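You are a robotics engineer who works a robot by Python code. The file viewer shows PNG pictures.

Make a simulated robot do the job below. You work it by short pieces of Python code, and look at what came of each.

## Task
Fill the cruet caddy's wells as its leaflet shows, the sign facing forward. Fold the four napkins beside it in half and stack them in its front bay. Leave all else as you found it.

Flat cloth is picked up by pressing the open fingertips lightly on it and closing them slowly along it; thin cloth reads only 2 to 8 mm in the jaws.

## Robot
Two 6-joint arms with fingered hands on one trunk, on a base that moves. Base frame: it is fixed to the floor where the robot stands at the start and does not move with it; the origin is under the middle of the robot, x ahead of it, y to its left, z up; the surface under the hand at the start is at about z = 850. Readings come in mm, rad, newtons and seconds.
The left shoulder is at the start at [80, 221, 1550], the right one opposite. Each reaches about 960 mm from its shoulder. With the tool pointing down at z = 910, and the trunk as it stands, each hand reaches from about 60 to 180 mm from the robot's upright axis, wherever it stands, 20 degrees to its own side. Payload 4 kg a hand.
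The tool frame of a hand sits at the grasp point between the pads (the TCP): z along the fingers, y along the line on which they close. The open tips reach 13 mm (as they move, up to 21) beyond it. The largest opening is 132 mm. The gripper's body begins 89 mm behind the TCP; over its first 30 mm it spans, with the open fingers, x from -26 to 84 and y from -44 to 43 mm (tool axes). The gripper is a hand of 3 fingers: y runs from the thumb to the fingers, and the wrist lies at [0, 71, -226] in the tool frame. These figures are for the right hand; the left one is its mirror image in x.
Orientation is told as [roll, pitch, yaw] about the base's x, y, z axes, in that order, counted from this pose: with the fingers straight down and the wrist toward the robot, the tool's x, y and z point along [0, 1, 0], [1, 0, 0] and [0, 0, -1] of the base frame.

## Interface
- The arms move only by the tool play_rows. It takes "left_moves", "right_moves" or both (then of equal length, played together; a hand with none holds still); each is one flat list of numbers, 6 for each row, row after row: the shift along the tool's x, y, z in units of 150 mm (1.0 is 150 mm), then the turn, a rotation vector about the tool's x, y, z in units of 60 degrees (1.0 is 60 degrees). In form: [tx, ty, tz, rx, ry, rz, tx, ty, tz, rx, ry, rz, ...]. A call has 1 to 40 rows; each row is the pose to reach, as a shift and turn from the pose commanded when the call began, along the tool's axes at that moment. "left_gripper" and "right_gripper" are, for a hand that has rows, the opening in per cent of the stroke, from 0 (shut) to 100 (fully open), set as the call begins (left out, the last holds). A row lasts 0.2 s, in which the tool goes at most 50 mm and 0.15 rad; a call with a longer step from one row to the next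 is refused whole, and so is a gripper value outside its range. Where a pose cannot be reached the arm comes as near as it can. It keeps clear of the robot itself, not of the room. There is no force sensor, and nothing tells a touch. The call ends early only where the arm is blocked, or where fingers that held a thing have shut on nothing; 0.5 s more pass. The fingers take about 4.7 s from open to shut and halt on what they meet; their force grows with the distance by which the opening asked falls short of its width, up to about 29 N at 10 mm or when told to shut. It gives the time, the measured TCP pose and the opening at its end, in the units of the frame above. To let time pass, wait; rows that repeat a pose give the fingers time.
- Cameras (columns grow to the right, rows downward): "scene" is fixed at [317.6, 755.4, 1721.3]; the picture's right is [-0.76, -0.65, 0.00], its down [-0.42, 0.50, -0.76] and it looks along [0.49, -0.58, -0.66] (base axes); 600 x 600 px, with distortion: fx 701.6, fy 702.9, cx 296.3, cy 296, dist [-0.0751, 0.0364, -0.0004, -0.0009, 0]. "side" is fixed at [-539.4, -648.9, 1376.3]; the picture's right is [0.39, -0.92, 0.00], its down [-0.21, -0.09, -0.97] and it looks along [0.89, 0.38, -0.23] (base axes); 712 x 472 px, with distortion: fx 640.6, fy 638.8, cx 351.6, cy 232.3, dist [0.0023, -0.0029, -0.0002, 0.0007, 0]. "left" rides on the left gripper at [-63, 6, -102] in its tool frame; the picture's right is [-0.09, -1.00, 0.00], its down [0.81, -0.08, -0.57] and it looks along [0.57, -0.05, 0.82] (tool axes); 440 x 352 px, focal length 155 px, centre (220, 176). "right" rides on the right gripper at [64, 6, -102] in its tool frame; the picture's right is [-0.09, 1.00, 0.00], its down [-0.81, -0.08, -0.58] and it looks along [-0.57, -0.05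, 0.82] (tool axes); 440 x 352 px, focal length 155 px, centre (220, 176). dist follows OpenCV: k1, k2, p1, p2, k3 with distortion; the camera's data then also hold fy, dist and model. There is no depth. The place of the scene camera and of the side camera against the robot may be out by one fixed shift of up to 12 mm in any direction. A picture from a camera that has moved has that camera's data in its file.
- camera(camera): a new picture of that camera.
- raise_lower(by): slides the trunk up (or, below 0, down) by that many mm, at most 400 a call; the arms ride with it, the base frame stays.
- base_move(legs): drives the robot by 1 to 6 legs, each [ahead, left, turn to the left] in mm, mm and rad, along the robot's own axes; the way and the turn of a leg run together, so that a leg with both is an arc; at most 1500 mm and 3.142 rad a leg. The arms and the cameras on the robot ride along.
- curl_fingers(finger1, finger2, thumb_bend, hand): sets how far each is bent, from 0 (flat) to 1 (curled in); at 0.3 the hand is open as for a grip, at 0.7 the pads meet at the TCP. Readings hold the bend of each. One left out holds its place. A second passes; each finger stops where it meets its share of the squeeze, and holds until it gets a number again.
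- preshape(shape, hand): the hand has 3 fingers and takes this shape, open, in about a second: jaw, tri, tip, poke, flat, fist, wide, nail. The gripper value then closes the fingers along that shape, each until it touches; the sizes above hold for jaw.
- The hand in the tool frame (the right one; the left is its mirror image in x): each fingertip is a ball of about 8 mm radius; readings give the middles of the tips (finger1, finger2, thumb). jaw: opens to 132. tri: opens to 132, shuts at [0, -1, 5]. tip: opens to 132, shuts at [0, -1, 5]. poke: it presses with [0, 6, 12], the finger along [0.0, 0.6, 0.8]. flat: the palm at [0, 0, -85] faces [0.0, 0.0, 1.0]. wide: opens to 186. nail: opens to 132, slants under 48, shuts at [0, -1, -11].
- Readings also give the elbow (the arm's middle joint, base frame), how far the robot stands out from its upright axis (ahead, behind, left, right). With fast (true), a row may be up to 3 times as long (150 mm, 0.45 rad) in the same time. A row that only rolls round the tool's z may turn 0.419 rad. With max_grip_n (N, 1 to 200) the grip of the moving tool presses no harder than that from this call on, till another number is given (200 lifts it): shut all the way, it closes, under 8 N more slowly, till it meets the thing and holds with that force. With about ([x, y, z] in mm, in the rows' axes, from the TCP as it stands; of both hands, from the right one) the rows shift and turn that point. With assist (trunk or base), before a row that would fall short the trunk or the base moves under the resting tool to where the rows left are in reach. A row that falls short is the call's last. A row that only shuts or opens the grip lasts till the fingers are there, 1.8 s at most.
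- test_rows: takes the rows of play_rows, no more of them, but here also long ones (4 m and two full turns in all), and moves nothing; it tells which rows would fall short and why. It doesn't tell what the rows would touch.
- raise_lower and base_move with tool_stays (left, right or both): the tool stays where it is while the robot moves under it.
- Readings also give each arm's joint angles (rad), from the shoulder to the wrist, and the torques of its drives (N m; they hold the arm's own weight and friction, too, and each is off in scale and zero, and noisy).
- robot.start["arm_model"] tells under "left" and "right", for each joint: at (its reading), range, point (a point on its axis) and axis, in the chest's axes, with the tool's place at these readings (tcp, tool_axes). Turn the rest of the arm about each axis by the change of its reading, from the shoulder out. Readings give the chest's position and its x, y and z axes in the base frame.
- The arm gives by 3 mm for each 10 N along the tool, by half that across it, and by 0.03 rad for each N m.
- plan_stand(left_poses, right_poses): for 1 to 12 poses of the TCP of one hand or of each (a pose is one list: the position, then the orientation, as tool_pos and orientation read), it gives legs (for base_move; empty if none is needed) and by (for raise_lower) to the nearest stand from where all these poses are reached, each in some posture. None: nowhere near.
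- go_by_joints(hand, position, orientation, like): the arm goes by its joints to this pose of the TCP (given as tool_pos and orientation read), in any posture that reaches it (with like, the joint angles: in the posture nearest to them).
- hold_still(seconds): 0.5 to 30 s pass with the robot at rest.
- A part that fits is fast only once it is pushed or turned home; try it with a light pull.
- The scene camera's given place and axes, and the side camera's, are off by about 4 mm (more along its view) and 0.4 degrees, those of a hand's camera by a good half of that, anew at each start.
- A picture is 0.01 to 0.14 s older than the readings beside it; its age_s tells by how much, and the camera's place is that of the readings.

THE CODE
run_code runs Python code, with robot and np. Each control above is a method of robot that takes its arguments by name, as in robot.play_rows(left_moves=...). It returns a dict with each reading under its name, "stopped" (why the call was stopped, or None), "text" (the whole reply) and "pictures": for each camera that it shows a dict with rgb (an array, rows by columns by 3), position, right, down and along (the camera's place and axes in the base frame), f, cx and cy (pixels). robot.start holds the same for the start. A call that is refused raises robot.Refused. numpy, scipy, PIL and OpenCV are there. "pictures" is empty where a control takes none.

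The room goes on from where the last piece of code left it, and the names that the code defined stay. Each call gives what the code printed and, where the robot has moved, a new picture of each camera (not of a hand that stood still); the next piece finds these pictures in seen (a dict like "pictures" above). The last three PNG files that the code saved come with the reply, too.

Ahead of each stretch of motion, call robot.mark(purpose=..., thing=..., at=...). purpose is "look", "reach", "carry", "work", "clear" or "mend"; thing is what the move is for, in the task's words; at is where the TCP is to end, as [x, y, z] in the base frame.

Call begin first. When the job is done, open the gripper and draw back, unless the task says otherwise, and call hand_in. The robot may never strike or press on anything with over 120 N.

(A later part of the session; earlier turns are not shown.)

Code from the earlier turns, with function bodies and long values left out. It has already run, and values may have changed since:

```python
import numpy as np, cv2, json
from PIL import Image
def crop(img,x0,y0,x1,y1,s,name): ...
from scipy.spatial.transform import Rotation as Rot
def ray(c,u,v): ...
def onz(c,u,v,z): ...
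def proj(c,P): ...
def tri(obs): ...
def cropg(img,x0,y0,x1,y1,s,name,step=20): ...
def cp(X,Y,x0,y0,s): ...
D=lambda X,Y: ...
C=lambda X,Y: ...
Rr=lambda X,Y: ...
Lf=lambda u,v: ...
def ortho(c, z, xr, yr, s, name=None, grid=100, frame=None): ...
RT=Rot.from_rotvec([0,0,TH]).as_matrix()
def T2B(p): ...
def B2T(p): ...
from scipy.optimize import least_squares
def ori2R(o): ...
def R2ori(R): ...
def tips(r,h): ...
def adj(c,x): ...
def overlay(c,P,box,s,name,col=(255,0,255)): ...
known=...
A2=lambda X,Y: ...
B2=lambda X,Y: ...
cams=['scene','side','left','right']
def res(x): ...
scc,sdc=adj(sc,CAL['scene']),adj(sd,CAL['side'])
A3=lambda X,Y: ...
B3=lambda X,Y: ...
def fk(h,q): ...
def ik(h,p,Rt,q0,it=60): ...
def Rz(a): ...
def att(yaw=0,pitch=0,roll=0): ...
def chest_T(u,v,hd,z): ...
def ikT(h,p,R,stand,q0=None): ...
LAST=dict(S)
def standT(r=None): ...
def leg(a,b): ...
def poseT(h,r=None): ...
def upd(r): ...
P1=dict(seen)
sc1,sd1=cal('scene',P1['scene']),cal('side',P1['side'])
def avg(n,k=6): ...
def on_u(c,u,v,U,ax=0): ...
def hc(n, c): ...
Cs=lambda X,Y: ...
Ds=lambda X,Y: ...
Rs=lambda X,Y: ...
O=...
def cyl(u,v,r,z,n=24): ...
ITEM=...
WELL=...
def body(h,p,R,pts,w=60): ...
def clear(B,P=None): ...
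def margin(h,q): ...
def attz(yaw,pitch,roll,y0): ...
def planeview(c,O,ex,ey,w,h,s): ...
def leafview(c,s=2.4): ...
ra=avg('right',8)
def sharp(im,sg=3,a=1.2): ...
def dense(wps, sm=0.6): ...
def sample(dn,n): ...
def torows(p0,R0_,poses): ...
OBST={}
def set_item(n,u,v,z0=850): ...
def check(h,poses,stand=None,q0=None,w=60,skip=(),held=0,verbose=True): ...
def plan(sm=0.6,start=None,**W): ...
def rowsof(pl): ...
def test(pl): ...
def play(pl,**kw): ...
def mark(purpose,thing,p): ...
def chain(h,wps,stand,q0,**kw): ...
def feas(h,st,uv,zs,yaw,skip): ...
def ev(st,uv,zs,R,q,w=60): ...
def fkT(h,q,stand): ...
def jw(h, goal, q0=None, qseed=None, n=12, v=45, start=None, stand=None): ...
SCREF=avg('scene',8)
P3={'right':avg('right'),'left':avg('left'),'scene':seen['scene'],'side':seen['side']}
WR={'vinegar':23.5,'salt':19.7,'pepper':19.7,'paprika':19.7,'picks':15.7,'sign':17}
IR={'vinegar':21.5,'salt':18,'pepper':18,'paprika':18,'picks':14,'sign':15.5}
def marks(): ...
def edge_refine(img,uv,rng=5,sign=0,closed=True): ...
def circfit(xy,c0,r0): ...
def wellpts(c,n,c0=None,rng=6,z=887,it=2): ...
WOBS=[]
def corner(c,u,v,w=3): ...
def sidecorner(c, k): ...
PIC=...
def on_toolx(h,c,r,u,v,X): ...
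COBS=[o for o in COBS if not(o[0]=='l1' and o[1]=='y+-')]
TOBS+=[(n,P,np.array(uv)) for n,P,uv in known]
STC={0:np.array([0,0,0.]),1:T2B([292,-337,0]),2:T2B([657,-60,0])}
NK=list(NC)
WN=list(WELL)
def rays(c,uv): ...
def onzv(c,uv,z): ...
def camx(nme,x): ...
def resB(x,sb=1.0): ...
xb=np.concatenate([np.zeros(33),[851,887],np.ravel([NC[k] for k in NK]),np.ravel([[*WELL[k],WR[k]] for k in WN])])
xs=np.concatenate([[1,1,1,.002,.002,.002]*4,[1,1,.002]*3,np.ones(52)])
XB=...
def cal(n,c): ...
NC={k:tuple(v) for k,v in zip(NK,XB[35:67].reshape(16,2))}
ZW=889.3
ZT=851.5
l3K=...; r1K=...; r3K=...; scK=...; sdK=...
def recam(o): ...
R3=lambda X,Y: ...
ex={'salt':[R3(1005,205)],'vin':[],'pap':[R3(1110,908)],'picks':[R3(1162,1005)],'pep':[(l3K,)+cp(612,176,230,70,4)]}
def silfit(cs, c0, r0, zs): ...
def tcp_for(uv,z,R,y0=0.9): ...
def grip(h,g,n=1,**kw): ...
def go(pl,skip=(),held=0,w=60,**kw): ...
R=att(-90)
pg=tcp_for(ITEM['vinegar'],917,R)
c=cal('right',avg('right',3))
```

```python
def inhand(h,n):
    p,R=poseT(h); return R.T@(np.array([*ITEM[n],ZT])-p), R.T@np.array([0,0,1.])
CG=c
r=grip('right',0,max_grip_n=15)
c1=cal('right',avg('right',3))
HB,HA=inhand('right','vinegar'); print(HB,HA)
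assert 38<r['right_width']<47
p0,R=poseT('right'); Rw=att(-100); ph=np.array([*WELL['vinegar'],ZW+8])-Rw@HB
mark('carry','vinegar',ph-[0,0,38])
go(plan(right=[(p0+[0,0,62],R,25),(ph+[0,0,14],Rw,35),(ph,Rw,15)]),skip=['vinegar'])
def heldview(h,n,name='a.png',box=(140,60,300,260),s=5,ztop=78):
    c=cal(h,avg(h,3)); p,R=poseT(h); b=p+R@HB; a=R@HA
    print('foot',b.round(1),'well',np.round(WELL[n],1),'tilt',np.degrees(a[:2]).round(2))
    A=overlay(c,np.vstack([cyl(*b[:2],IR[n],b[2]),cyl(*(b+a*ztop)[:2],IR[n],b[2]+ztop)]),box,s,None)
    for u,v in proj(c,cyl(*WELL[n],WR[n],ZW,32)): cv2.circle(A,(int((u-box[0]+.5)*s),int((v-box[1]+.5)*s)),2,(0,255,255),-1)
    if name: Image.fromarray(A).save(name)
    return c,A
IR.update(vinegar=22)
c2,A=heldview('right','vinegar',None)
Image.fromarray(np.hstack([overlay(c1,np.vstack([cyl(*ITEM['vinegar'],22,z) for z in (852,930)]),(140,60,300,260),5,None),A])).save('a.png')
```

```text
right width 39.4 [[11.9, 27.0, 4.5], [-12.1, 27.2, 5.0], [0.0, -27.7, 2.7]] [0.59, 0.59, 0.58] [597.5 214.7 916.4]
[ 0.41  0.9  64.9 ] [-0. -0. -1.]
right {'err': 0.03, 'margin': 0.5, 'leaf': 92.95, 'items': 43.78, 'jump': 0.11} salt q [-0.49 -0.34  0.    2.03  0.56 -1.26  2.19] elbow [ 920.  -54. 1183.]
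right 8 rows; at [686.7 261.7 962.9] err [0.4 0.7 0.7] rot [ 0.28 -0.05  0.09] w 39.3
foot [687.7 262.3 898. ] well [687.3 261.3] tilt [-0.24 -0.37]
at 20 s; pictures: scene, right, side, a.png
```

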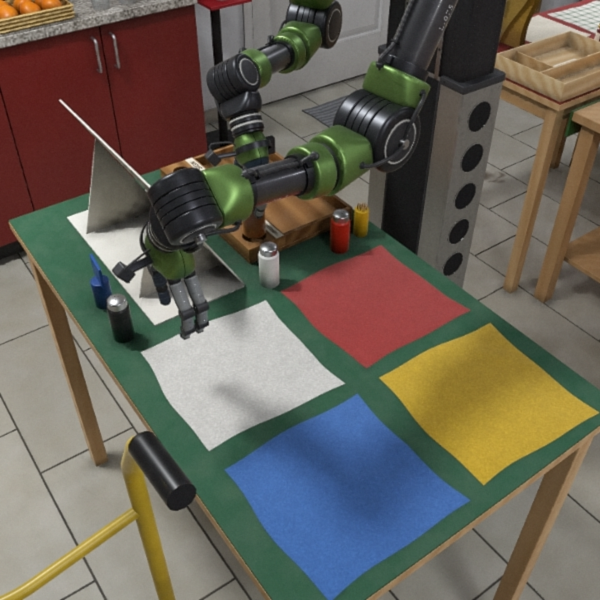

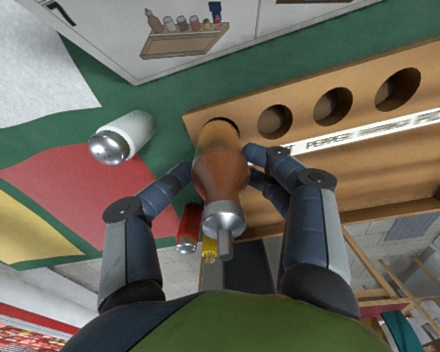

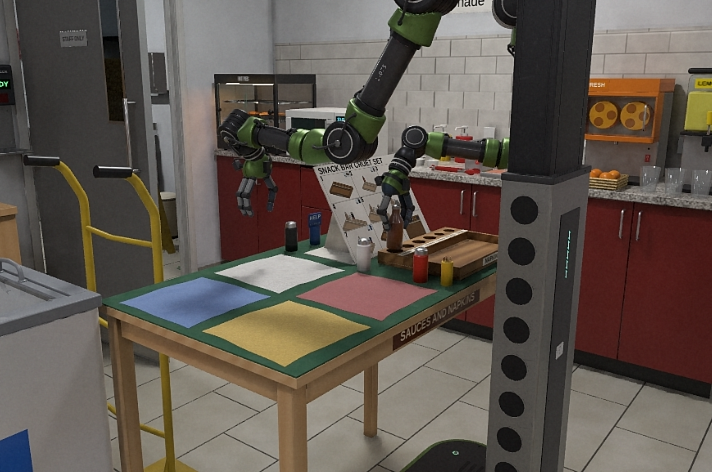

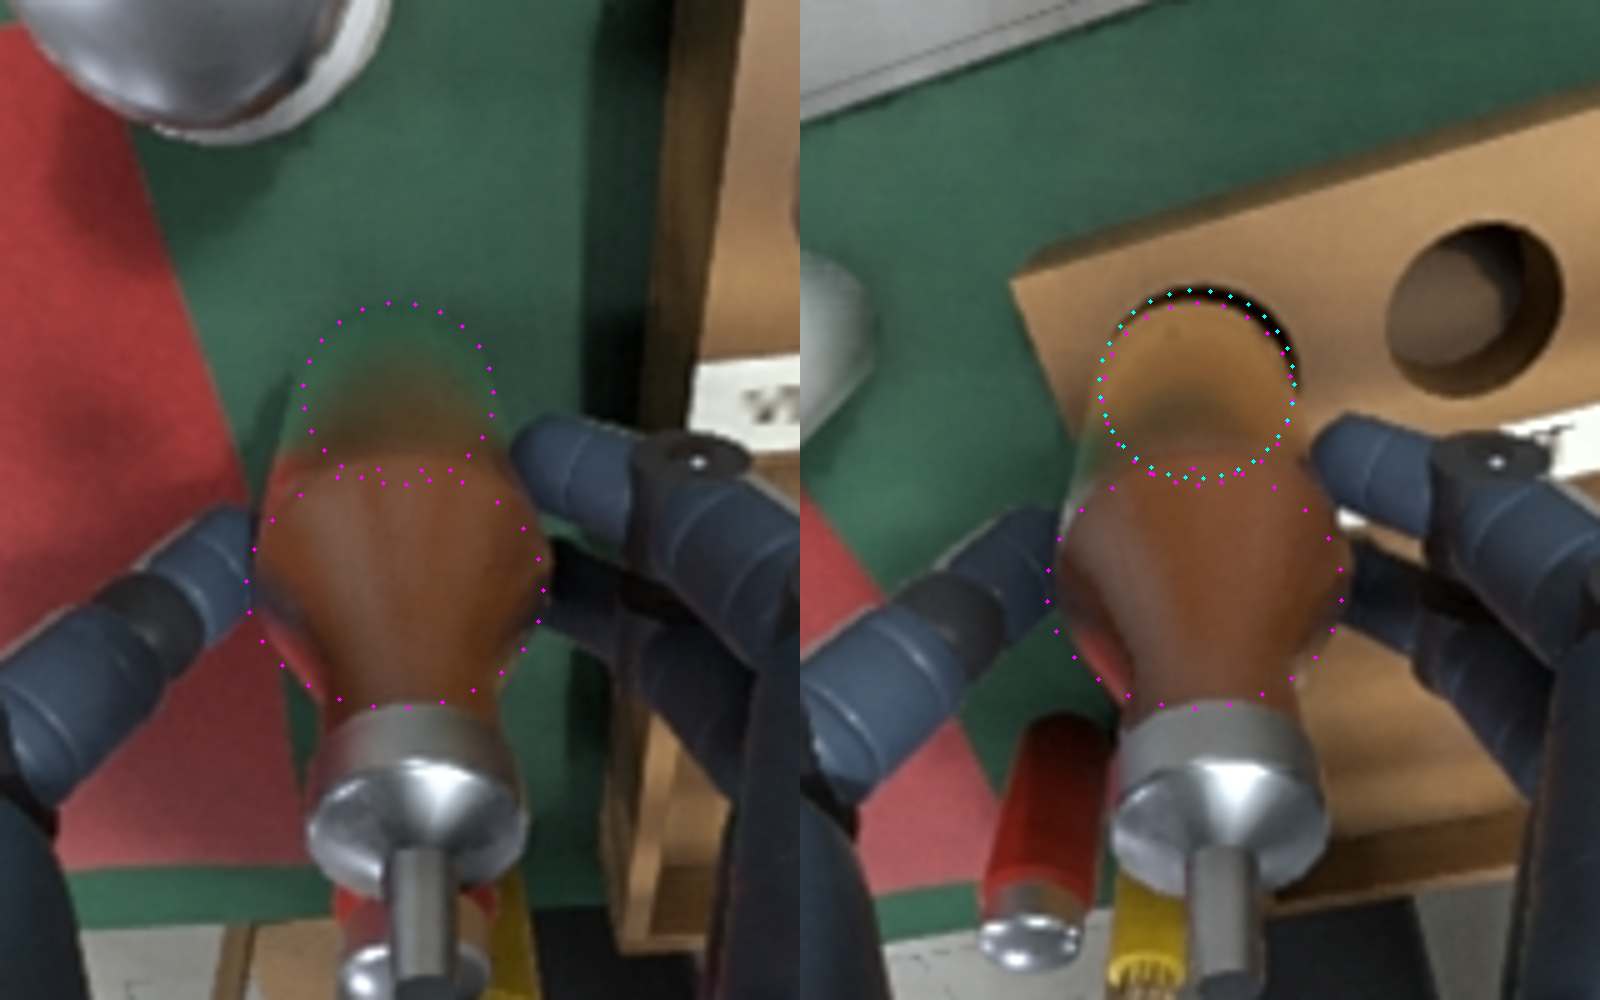

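```python
uv,x=wellpts(c2,'salt',z=ZW,rng=2); print('salt well',x,WELL['salt'])
uv,x=wellpts(c2,'pepper',z=ZW,rng=2); print('pep well',x,WELL['pepper'])
box=(180,105,265,270)
def zoom(c,box,s):
    x0,y0,x1,y1=box; return np.array(Image.fromarray(c['rgb'][y0:y1,x0:x1]).resize(((x1-x0)*s,(y1-y0)*s),Image.BICUBIC))
Image.fromarray(np.hstack([zoom(CG,box,7),zoom(c2,box,7)])).save('a.png')
overlay(c2,np.vstack([cyl(687.7,262.3,22,898,48)]),(190,108,250,150),18,'b.png')
Image.fromarray(leafview(c2)).save('c.png')
```

```text
salt well [753.13 262.02  19.88] (np.float64(752.0369757452892), np.float64(261.23659532916326))
pep well [814.83 262.    19.84] (np.float64(813.6954077538873), np.float64(261.1518764537707))
at 20 s; pictures: a.png, b.png, c.png
```

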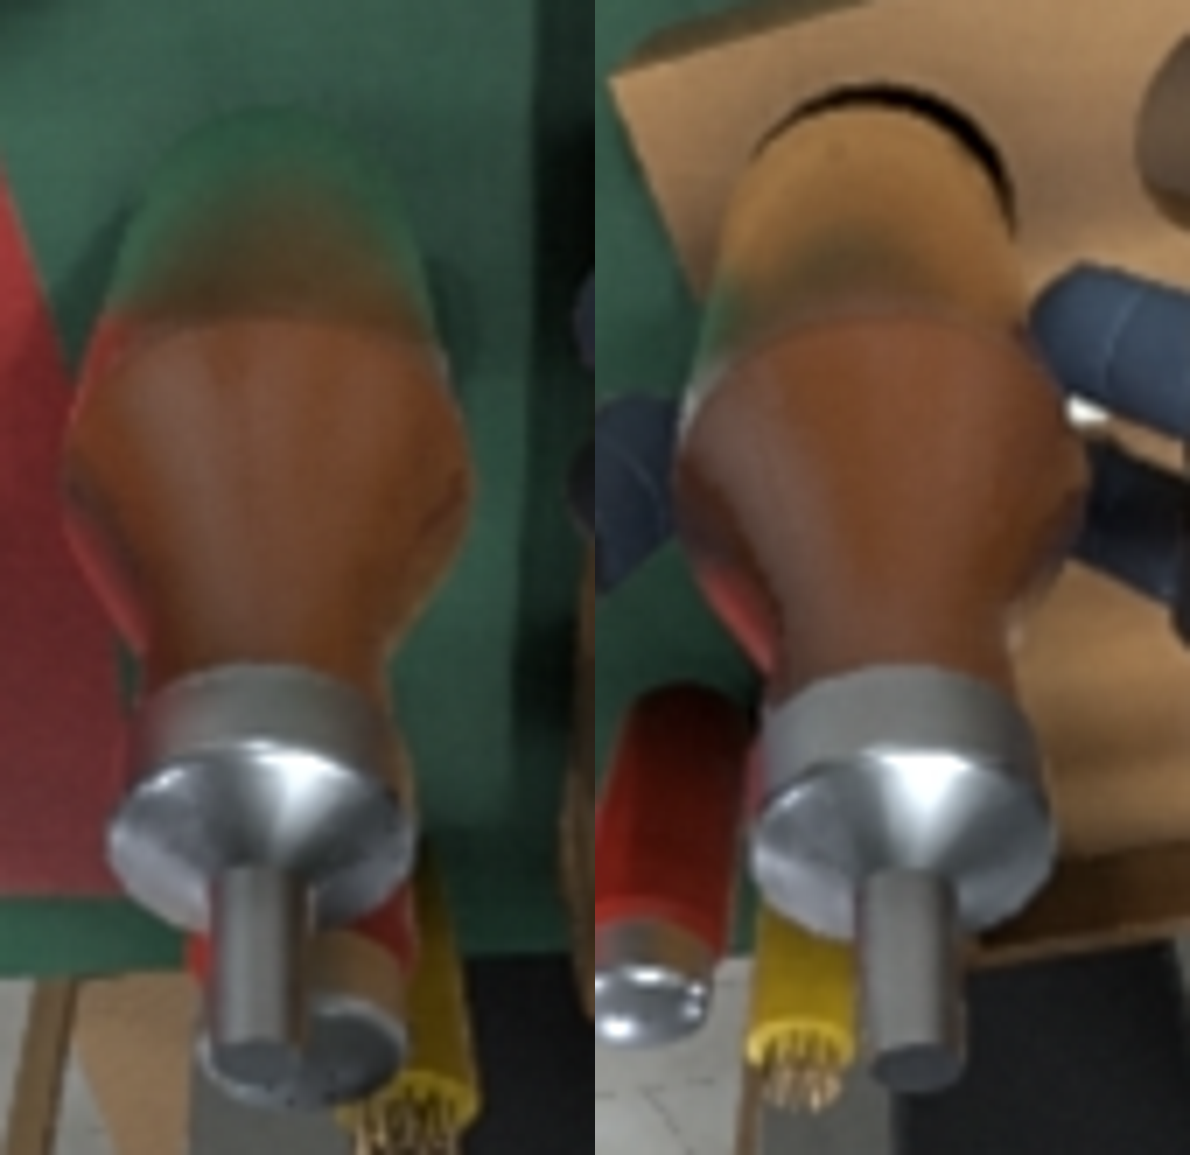

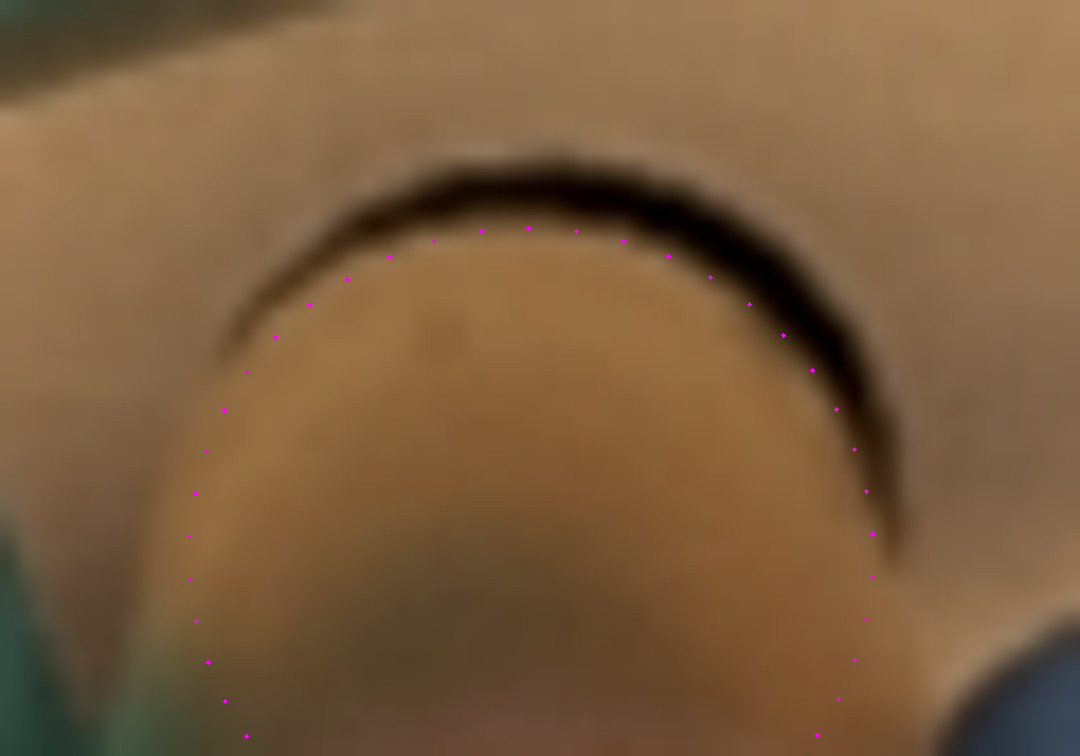

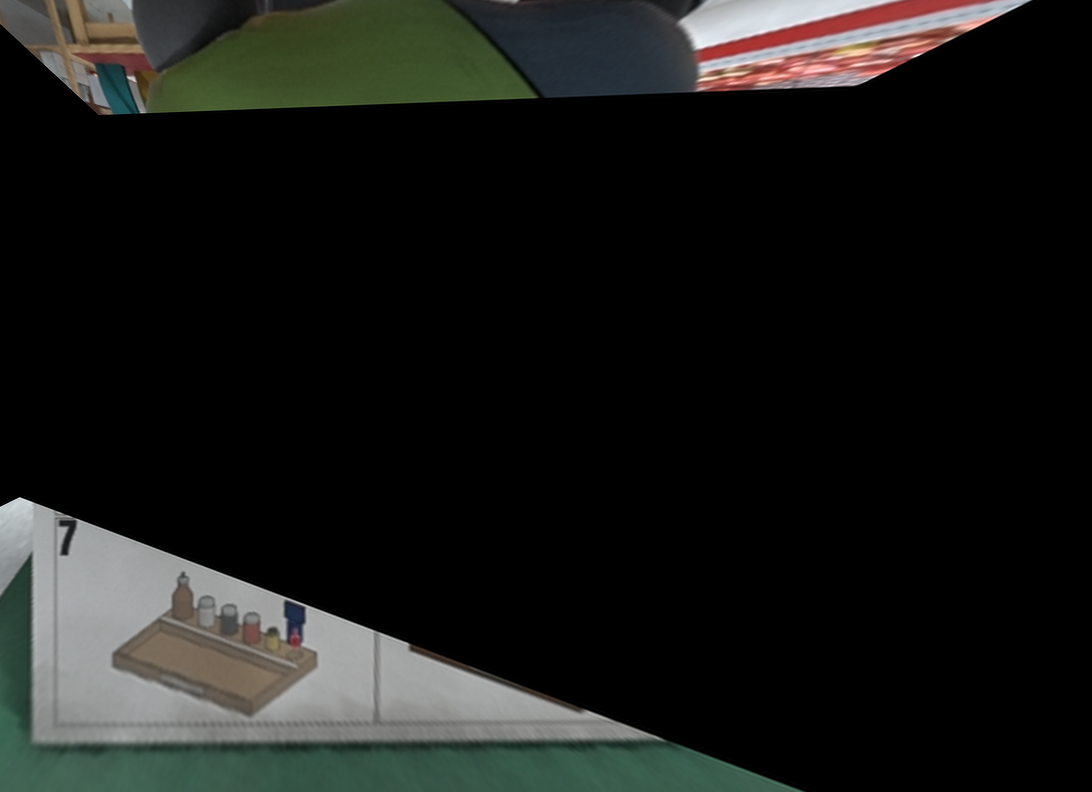

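```python
a=[]
for c,n,box in [(CG,'vinegar',(290,40,380,130)),(c2,'salt',(245,90,305,150)),(r3K,'vinegar',(255,35,315,95))]:
    s=450//(box[2]-box[0]); A=zoom(c,box,s)[:420,:420].copy(); ctr=np.array(WELL[n])+((1,0.8) if c is c2 else (0,0))
    for z,col in [(853,(255,0,0)),(859,(0,255,0)),(865,(0,120,255))]:
        for u,v in proj(c,cyl(*ctr,WR[n],z,24)): cv2.circle(A,(int((u-box[0]+.5)*s),int((v-box[1]+.5)*s)),1,col,-1)
    a.append(np.clip(A*1.0*1.8,0,255).astype(np.uint8))
Image.fromarray(np.hstack(a)).save('a.png')
```

```text
at 20 s; pictures: a.png
```

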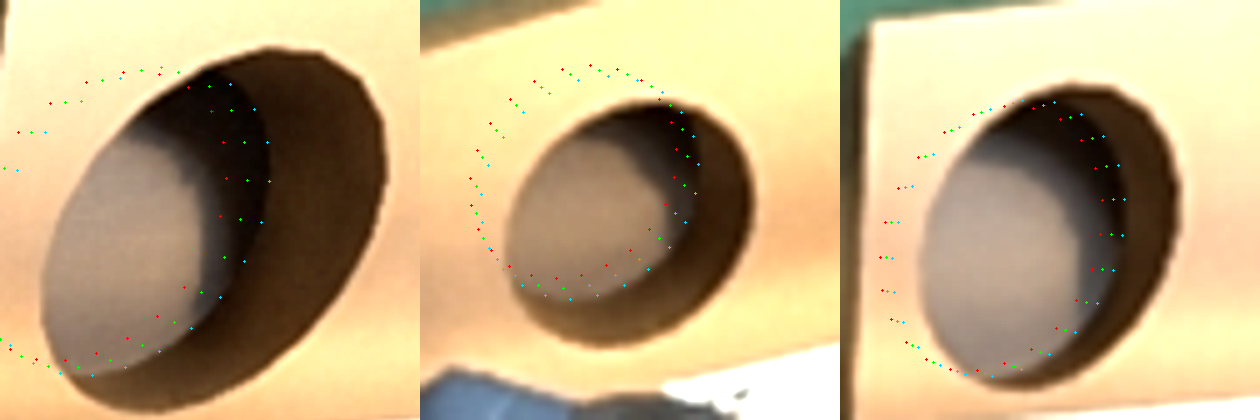

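```python
ZF=865.5
HB=HB+[0,-0.9,0]; HA=Rot.from_rotvec([np.radians(2.05),0,0]).as_matrix()@HA; print(HA)
def upright(h):
    p,R=poseT(h); a=R@HA; w=np.cross(a,[0,0,1.]); return Rot.from_rotvec(w/np.linalg.norm(w)*np.arcsin(np.linalg.norm(w))).as_matrix()@R
def footpose(uv,z,R): return np.array([*uv,z])-R@HB
R=upright('right'); wl=(687.9,261.9)
go(plan(sm=0.4,right=[(footpose(wl,894,R),R,10),(footpose(wl,883,R),R,7)]),skip=['vinegar'])
c2,A=heldview('right','vinegar')
```

```text
[-0.    0.03 -1.  ]
right {'err': 0.05, 'margin': 0.54, 'leaf': 84.39, 'items': 40.73, 'jump': 0.02} salt q [-0.51 -0.32  0.    1.98  0.53 -1.25  2.2 ] elbow [ 919.  -47. 1182.]
right 4 rows; at [685.5 261.4 948.5] err [-0.2 -0.5  0.6] rot [-0.24 -0.38 -0.01] w 39.3
foot [688.1 261.1 883.7] well [687.3 261.3] tilt [-0.38  0.24]
at 22 s; pictures: scene, right, side, a.png
```

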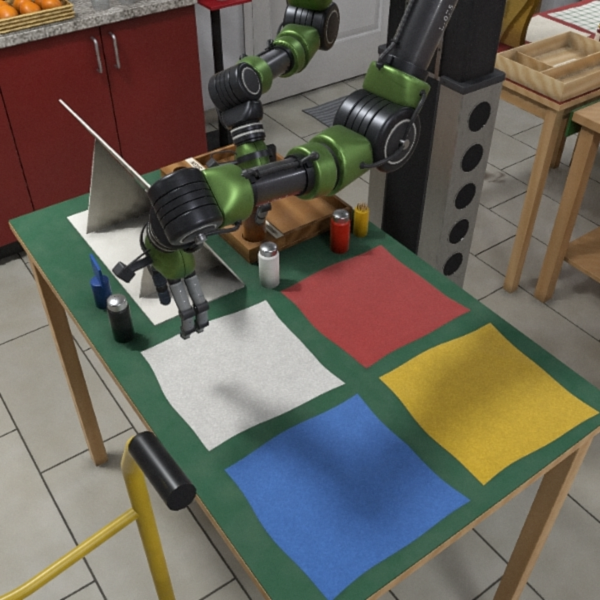

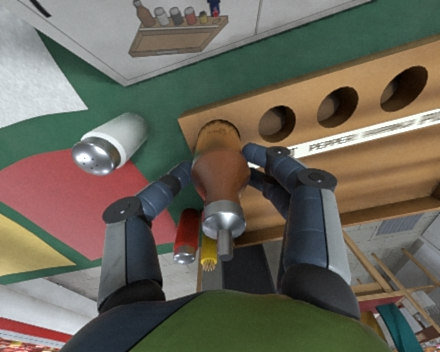

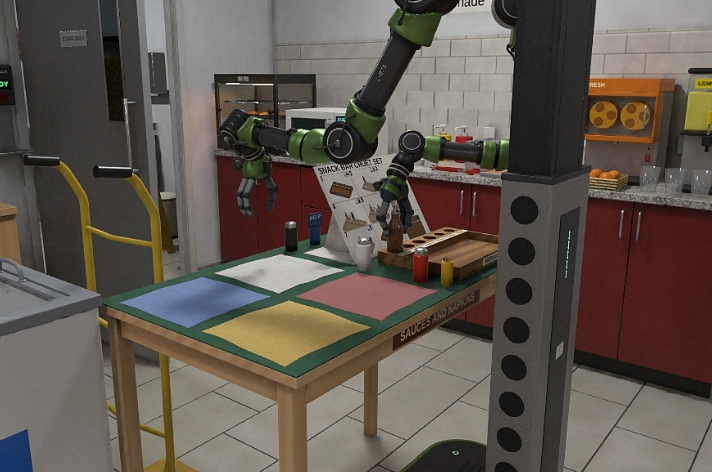

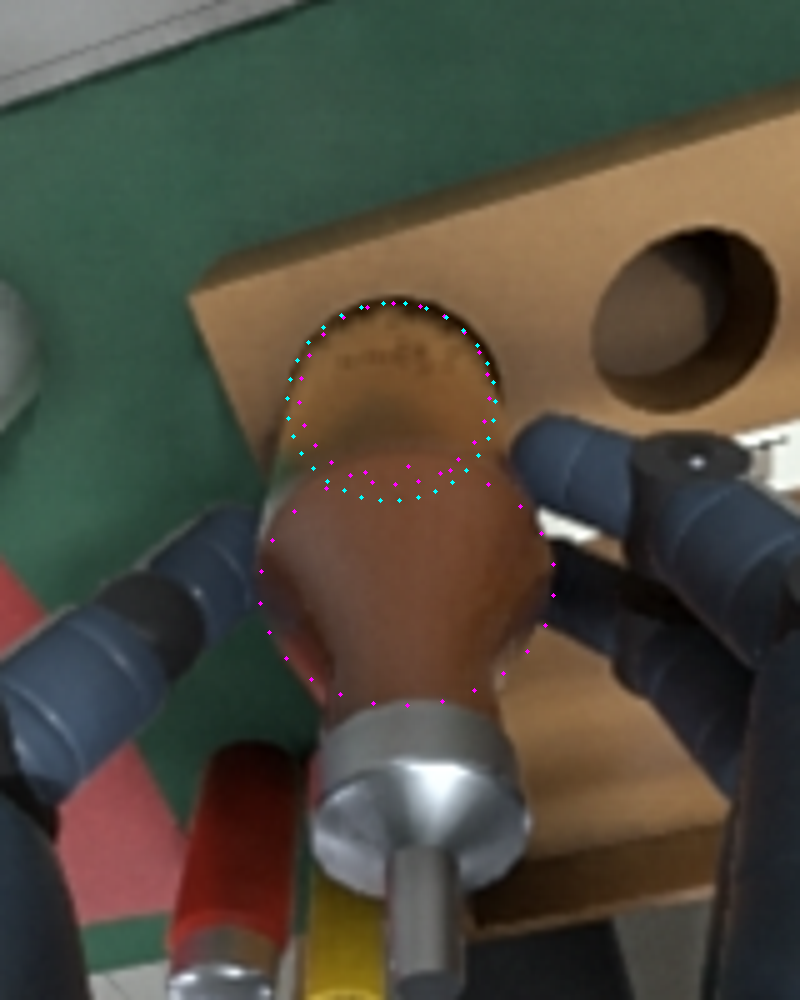

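```python
p,R=poseT('right'); t0=np.array(LAST['right_joint torques'])
go(plan(sm=0.4,right=[(p+[0,0.6,-20.5],R,7)]),skip=['vinegar'])
print(t0,LAST['right_joint torques'])
c3,A=heldview('right','vinegar')
```

```text
right {'err': 0.05, 'margin': 0.59, 'leaf': 74.1, 'items': 33.47, 'jump': 0.02} salt q [-0.52 -0.31  0.    1.92  0.53 -1.2   2.18] elbow [ 918.  -45. 1181.]
right 5 rows; at [685.5 262.1 928.1] err [-0.1  0.   0.1] rot [-0. -0.  0.] w 39.4
[-0.9   4.57 -0.95  8.31  0.55  0.54 -0.02] [-0.24, 5.37, -1.03, 8.55, 0.65, 0.44, -0.06]
foot [688.1 261.7 863.3] well [687.3 261.3] tilt [-0.38  0.24]
at 23 s; pictures: scene, right, side, a.png
```

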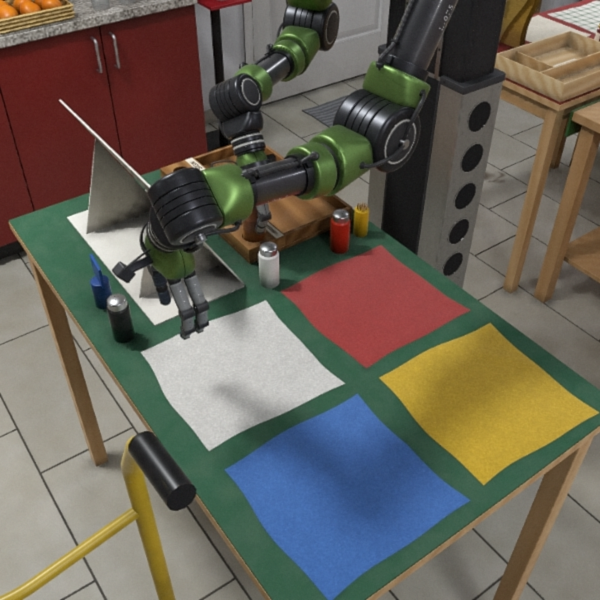

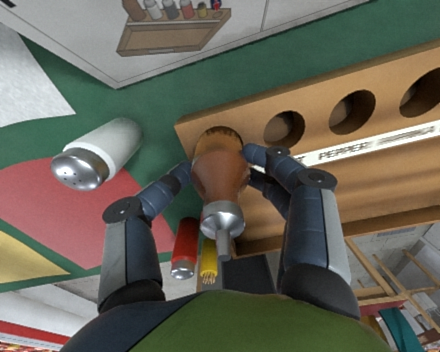

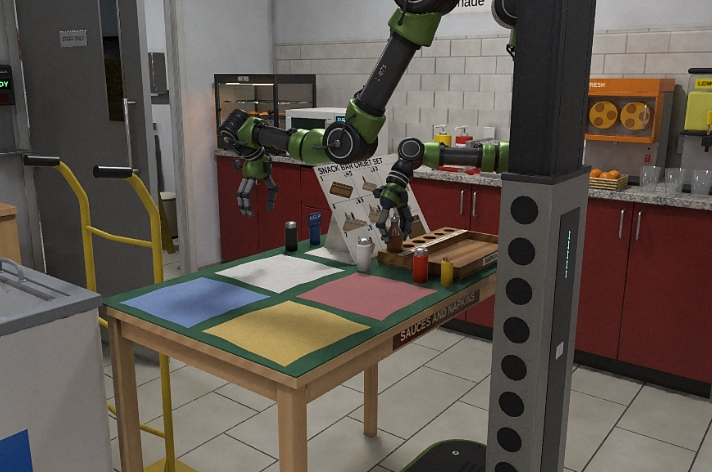

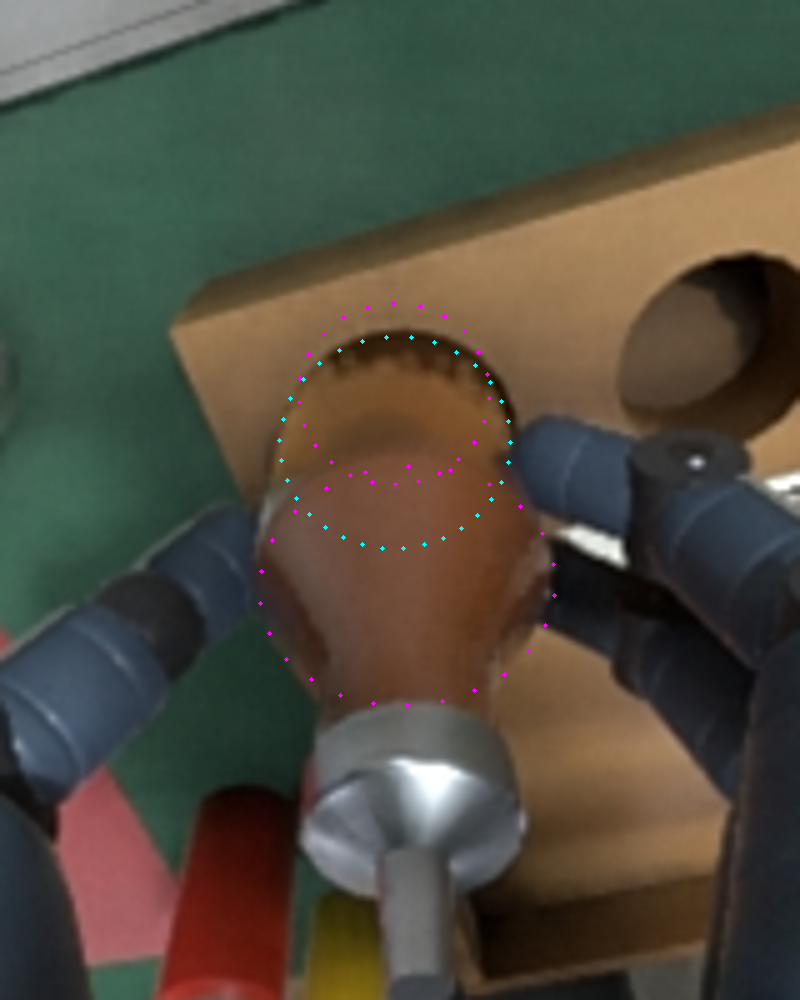

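```python
p,R=poseT('right'); t0=np.array(LAST['right_joint torques'])
play({'right':[(p+[0,0,-3],R)]})
print(t0,LAST['right_joint torques'],LAST['right_fingertips'])
c4,A=heldview('right','vinegar')
```

```text
right 1 rows; at [685.4 261.8 927.4] err [-0.  -0.2  2.3] rot [0.13 0.09 0.  ] w 39.8
[-0.24  5.37 -1.03  8.55  0.65  0.44 -0.06] [-0.52, 4.12, -1.45, 6.49, 0.63, 0.32, -0.01] [[11.9, 27.0, 4.5], [-12.1, 27.2, 5.0], [0.0, -27.7, 2.7]]
foot [687.9 261.6 862.5] well [687.3 261.3] tilt [-0.28  0.11]
at 23 s; pictures: scene, side, a.png
```

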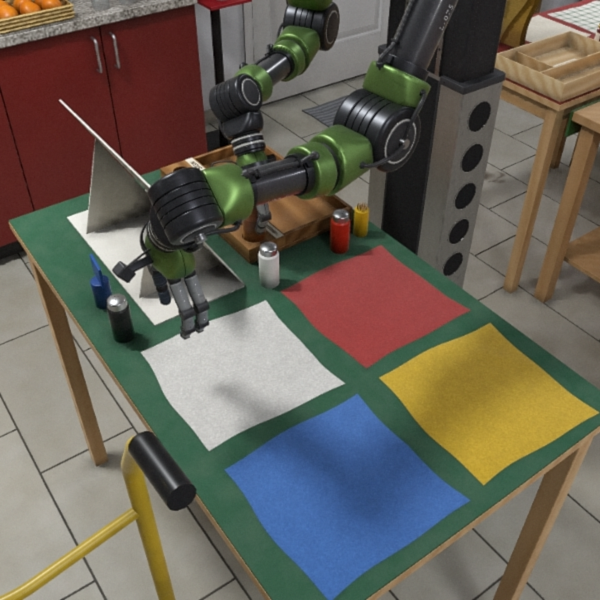

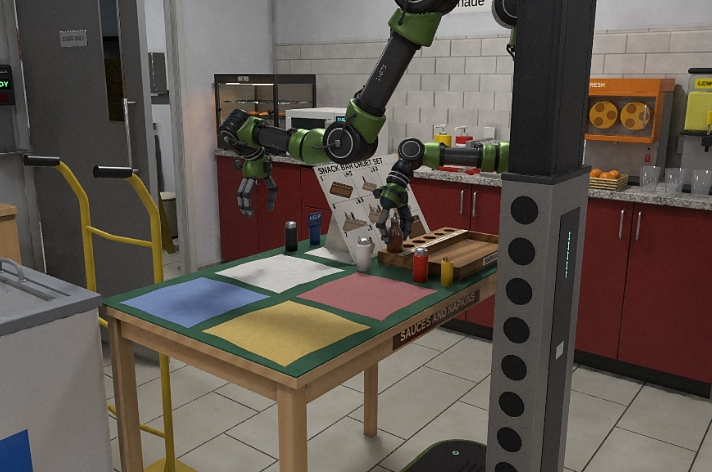

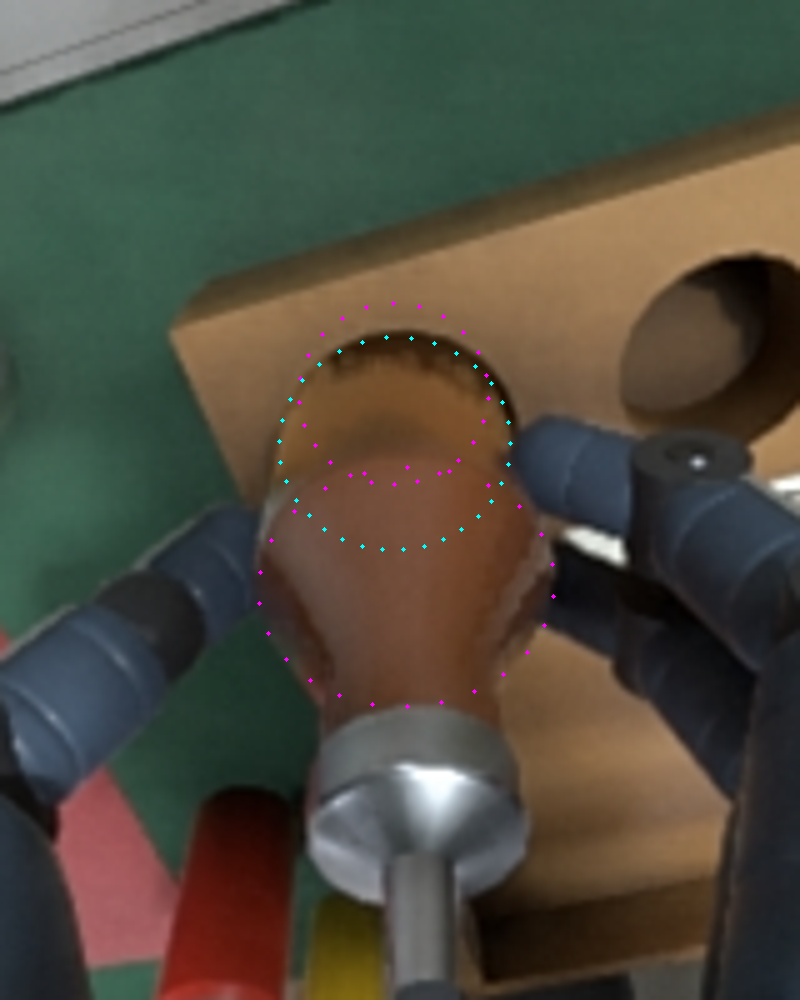

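```python
def toolpt(h,c,u,v,X):
    p,R=poseT(h); o,d=ray(c,u,v); o=R.T@(B2T(o)-p); d=R.T@(d@RT); return (o+d*(X-o[0])/d[0]).round(1)
# thumb axis (x=0): tip, distal joint, middle joint ; finger1 axis (x=12)
print('thumb',[toolpt('right',c4,*cp(X,Y,140,60,5),0) for X,Y in [(235,550),(150,625),(60,700)]],toolpt('right',c4,123,222,0),toolpt('right',c4,126,300,0))
print('f1',[toolpt('right',c4,*cp(X,Y,140,60,5),12) for X,Y in [(560,465),(660,510),(730,570)]],toolpt('right',c4,313,205,12),toolpt('right',c4,320,285,12))
for X in (20,22,24,26): print(X,toolpt('right',c4,*cp(695,460,140,60,5),X),toolpt('right',c4,318,178,X),'thumb disc',toolpt('right',c4,121,209,X-12))
cropg(seen['side']['rgb'],215,130,300,225,9,'a.png',10)
cropg(c4['rgb'],80,120,370,310,4,'b.png',10)
```

```text
thumb [array([  0. , -26.9,   5.2]), array([  0. , -36.4, -14.3]), array([  0. , -44.7, -29.7])] [  0.  -55.4 -47.4] [  0.  -34.2 -85.2]
f1 [array([12. , 27.8,  3.4]), array([ 12. ,  39. , -12.5]), array([ 12. ,  43.3, -27.9])] [ 12.   46.8 -54.6] [ 12.   33.4 -86.8]
20 [ 20.   42.4 -13.8] [ 20.   52.  -44.6] thumb disc [  8.  -54.3 -44.7]
22 [ 22.   41.  -17.6] [ 22.   50.2 -47.2] thumb disc [ 10.  -52.2 -46.7]
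24 [ 24.   39.6 -21.4] [ 24.   48.4 -49.7] thumb disc [ 12.  -50.2 -48.7]
26 [ 26.   38.2 -25.1] [ 26.   46.6 -52.2] thumb disc [ 14.  -48.1 -50.8]
at 23 s; pictures: a.png, b.png
```

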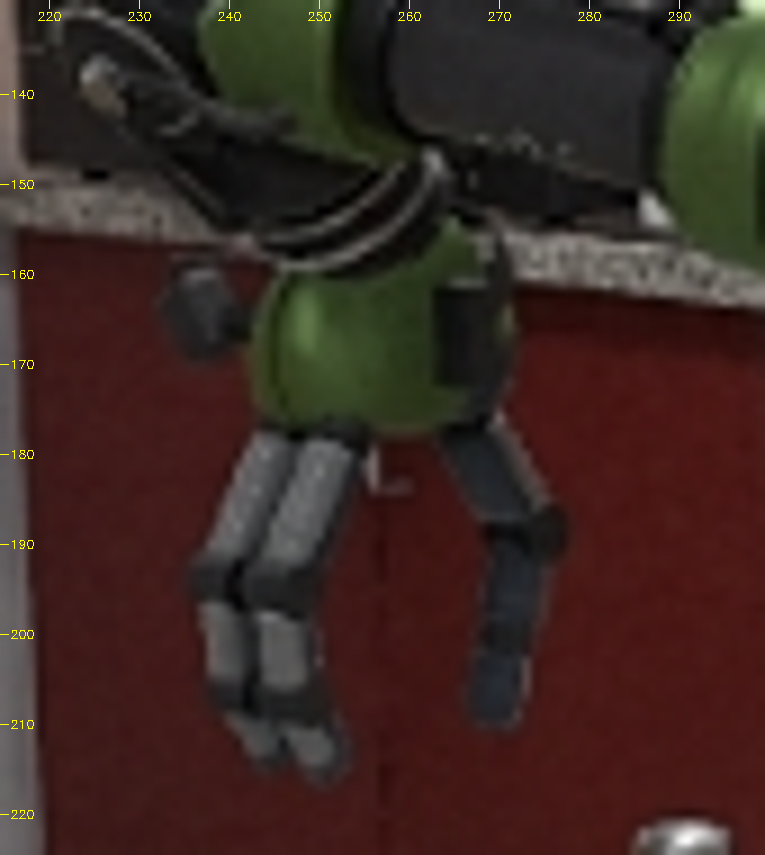

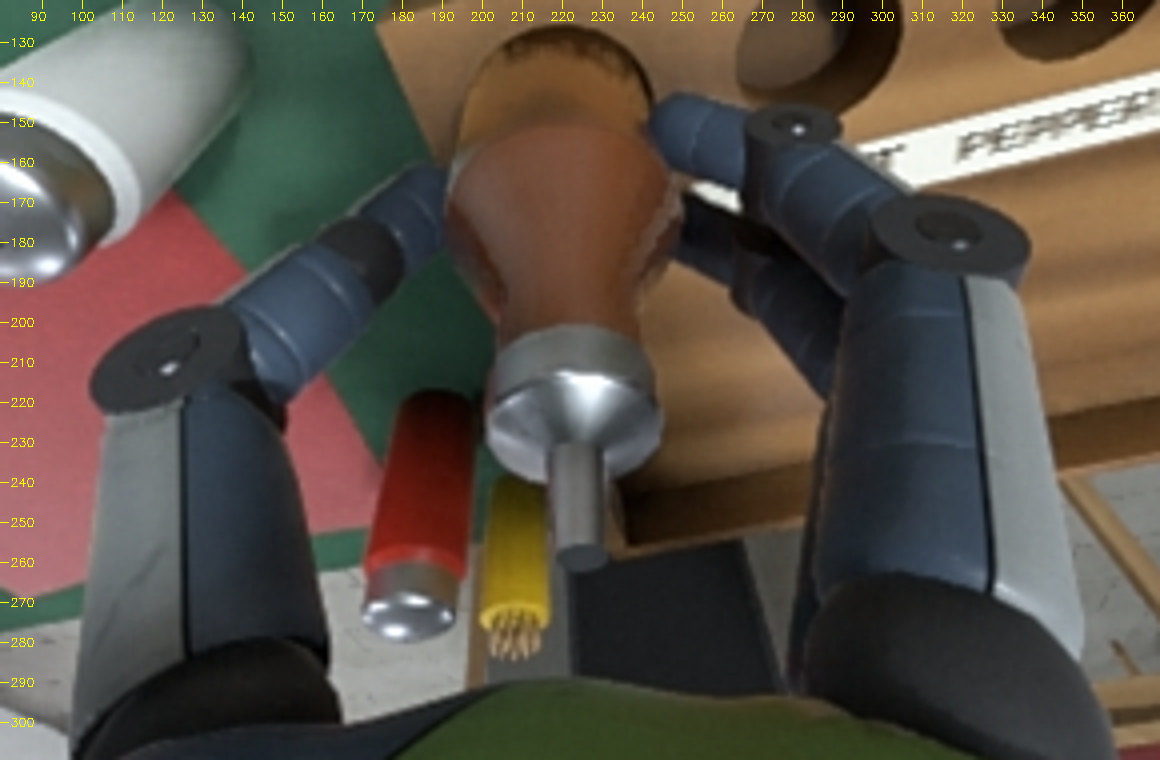

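```python
def body(h,p,R,pts,w=60):
    s=1 if h=='right' else -1; B=[]
    for t in np.linspace(0,1,9): B.append((pts[1]*(1-t)+pts[3]*t,55))
    for t in np.linspace(0,1,12): B.append((pts[3]*(1-t)+pts[5]*t,48 if t<0.35 or t>0.8 else 35))
    B.append((pts[5],58)); y=w/2+8; F=[(y,4,8),(0.72*y+20.5,-15,11),(0.53*y+30,-31,11),(0.35*y+40.5,-48,13),(0.17*y+35,-68,13)]
    L=[((0,35,-180),42),((0,0,-125),45),((64*s,6,-102),24),((-40*s,0,-118),18)]
    for yy,zz,r in F: L+=[((12,yy,zz),r),((-12,yy,zz),r),((0,-yy,zz),r)]
    for q,r in L: B.append((p+R@np.array(q,float),r))
    return B
def set_item(n,u,v,z0=851.5):
    prof={'vinegar':[(20,22),(40,22),(60,22),(80,22),(92,17),(105,12),(118,12),(134,4)],'picks':[(20,15),(40,15),(63,15),(76,10)],'sign':[(20,16),(40,16),(56,16)]}.get(n,[(20,18),(40,18),(55,18),(70,18),(82,15),(87,6)])
    P=[[u+r*np.cos(a),v+r*np.sin(a),z0+z] for a in np.linspace(0,2*np.pi,20,endpoint=False) for z,r in prof]
    if n=='sign': P+=[[u+a,v-0.1*a,z0+z] for a in (-28,-14,0,14,28) for z in (60,80,100)]
    OBST[n]=np.array(P)
for n,(u,v) in ITEM.items(): set_item(n,u,v)
for k in WELL: WELL[k]=(WELL[k][0]+0.8,WELL[k][1]+0.7)
set_item('vinegar',*WELL['vinegar'],863.3)
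st=standT()
for ye in (-40,-48,-135,-142):
    q=ikT('right',(*WELL['salt'],980),att(ye),st,q0=np.array(LAST['right_joint angles']))[0]; print(ye)
    chain('right',[((*WELL['salt'],980),att(ye)),((*WELL['salt'],926),att(ye))],st,q,skip=['salt'],w=46)
p,R=poseT('right'); Rs_=att(-55); pg=tcp_for(ITEM['salt'],915,Rs_)
pl=plan(right=[(p+[0,0,95],R,40),(pg+[10,0,100],Rs_,45),(pg+[0,0,45],Rs_,40),(pg,Rs_,25)])
check('right',pl['right'],skip=['salt'],w=63); check('right',pl['right'],skip=['vinegar'],w=63)
```

```text
-40
right {'err': 29.93, 'margin': 0.0, 'leaf': 62.62, 'items': 16.84, 'jump': 0.01} vinegar q [-0.26 -0.21  0.    1.82  0.61 -1.98  1.11] elbow [ 889.  -15. 1175.]
-48
right {'err': 5.93, 'margin': 0.0, 'leaf': 65.19, 'items': 10.87, 'jump': 0.01} vinegar q [-0.25 -0.23  0.    1.84  0.65 -1.91  1.21] elbow [ 890.  -23. 1176.]
-135
right {'err': 0.02, 'margin': 0.33, 'leaf': 71.41, 'items': 12.98, 'jump': 0.01} vinegar q [-0.38 -0.48  0.    2.02  0.33 -0.91  2.62] elbow [ 929. -104. 1199.]
-142
right {'err': 0.01, 'margin': 0.14, 'leaf': 68.45, 'items': 18.19, 'jump': 0.01} vinegar q [-0.42 -0.49  0.    2.02  0.2  -0.87  2.82] elbow [ 936. -105. 1200.]
right {'err': 0.01, 'margin': 0.26, 'leaf': 30.55, 'items': 10.73, 'jump': 0.1} vinegar q [-0.65  0.02  0.    1.55  0.7  -1.55  1.61] elbow [ 850.   61. 1176.]
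right {'err': 0.01, 'margin': 0.26, 'leaf': 30.55, 'items': 14.7, 'jump': 0.1} salt q [-0.65  0.02  0.    1.55  0.7  -1.55  1.61] elbow [ 850.   61. 1176.]
at 23 s; pictures: none, as the robot has not moved
```

```python
mark('clear','vinegar',p+[0,0,95])
grip('right',48)
mark('reach','salt',pg)
p,R=poseT('right')
pl=plan(right=[(p+[0,0,97],R,40),(pg+[10,0,102],Rs_,45),(pg+[0,0,45],Rs_,40),(pg,Rs_,25)])
go(pl,skip=['salt'],w=63)
CG=cal('right',avg('right',3))
def itemview(c,n,ztop,name='a.png',box=(140,60,300,260)):
    return overlay(c,np.vstack([cyl(*ITEM[n],IR[n],z) for z in (ZT,ztop)]),box,5,name)
itemview(CG,'salt',921); None
```

```text
right width 62.7 [[12.2, 39.5, 4.5], [-12.4, 39.2, 4.6], [0.4, -40.6, 3.8]] [0.51, 0.51, 0.51] [685.4 261.9 924.7]
right {'err': 0.01, 'margin': 0.26, 'leaf': 30.55, 'items': 11.68, 'jump': 0.1} vinegar q [-0.65  0.02  0.    1.55  0.7  -1.55  1.61] elbow [ 850.   61. 1176.]
right 14 rows; at [584.4 294.1 915.5] err [-0.4  0.9  0.5] rot [-0.07  0.3  -0.11] w 63.1
at 28 s; pictures: scene, right, side, a.png
```

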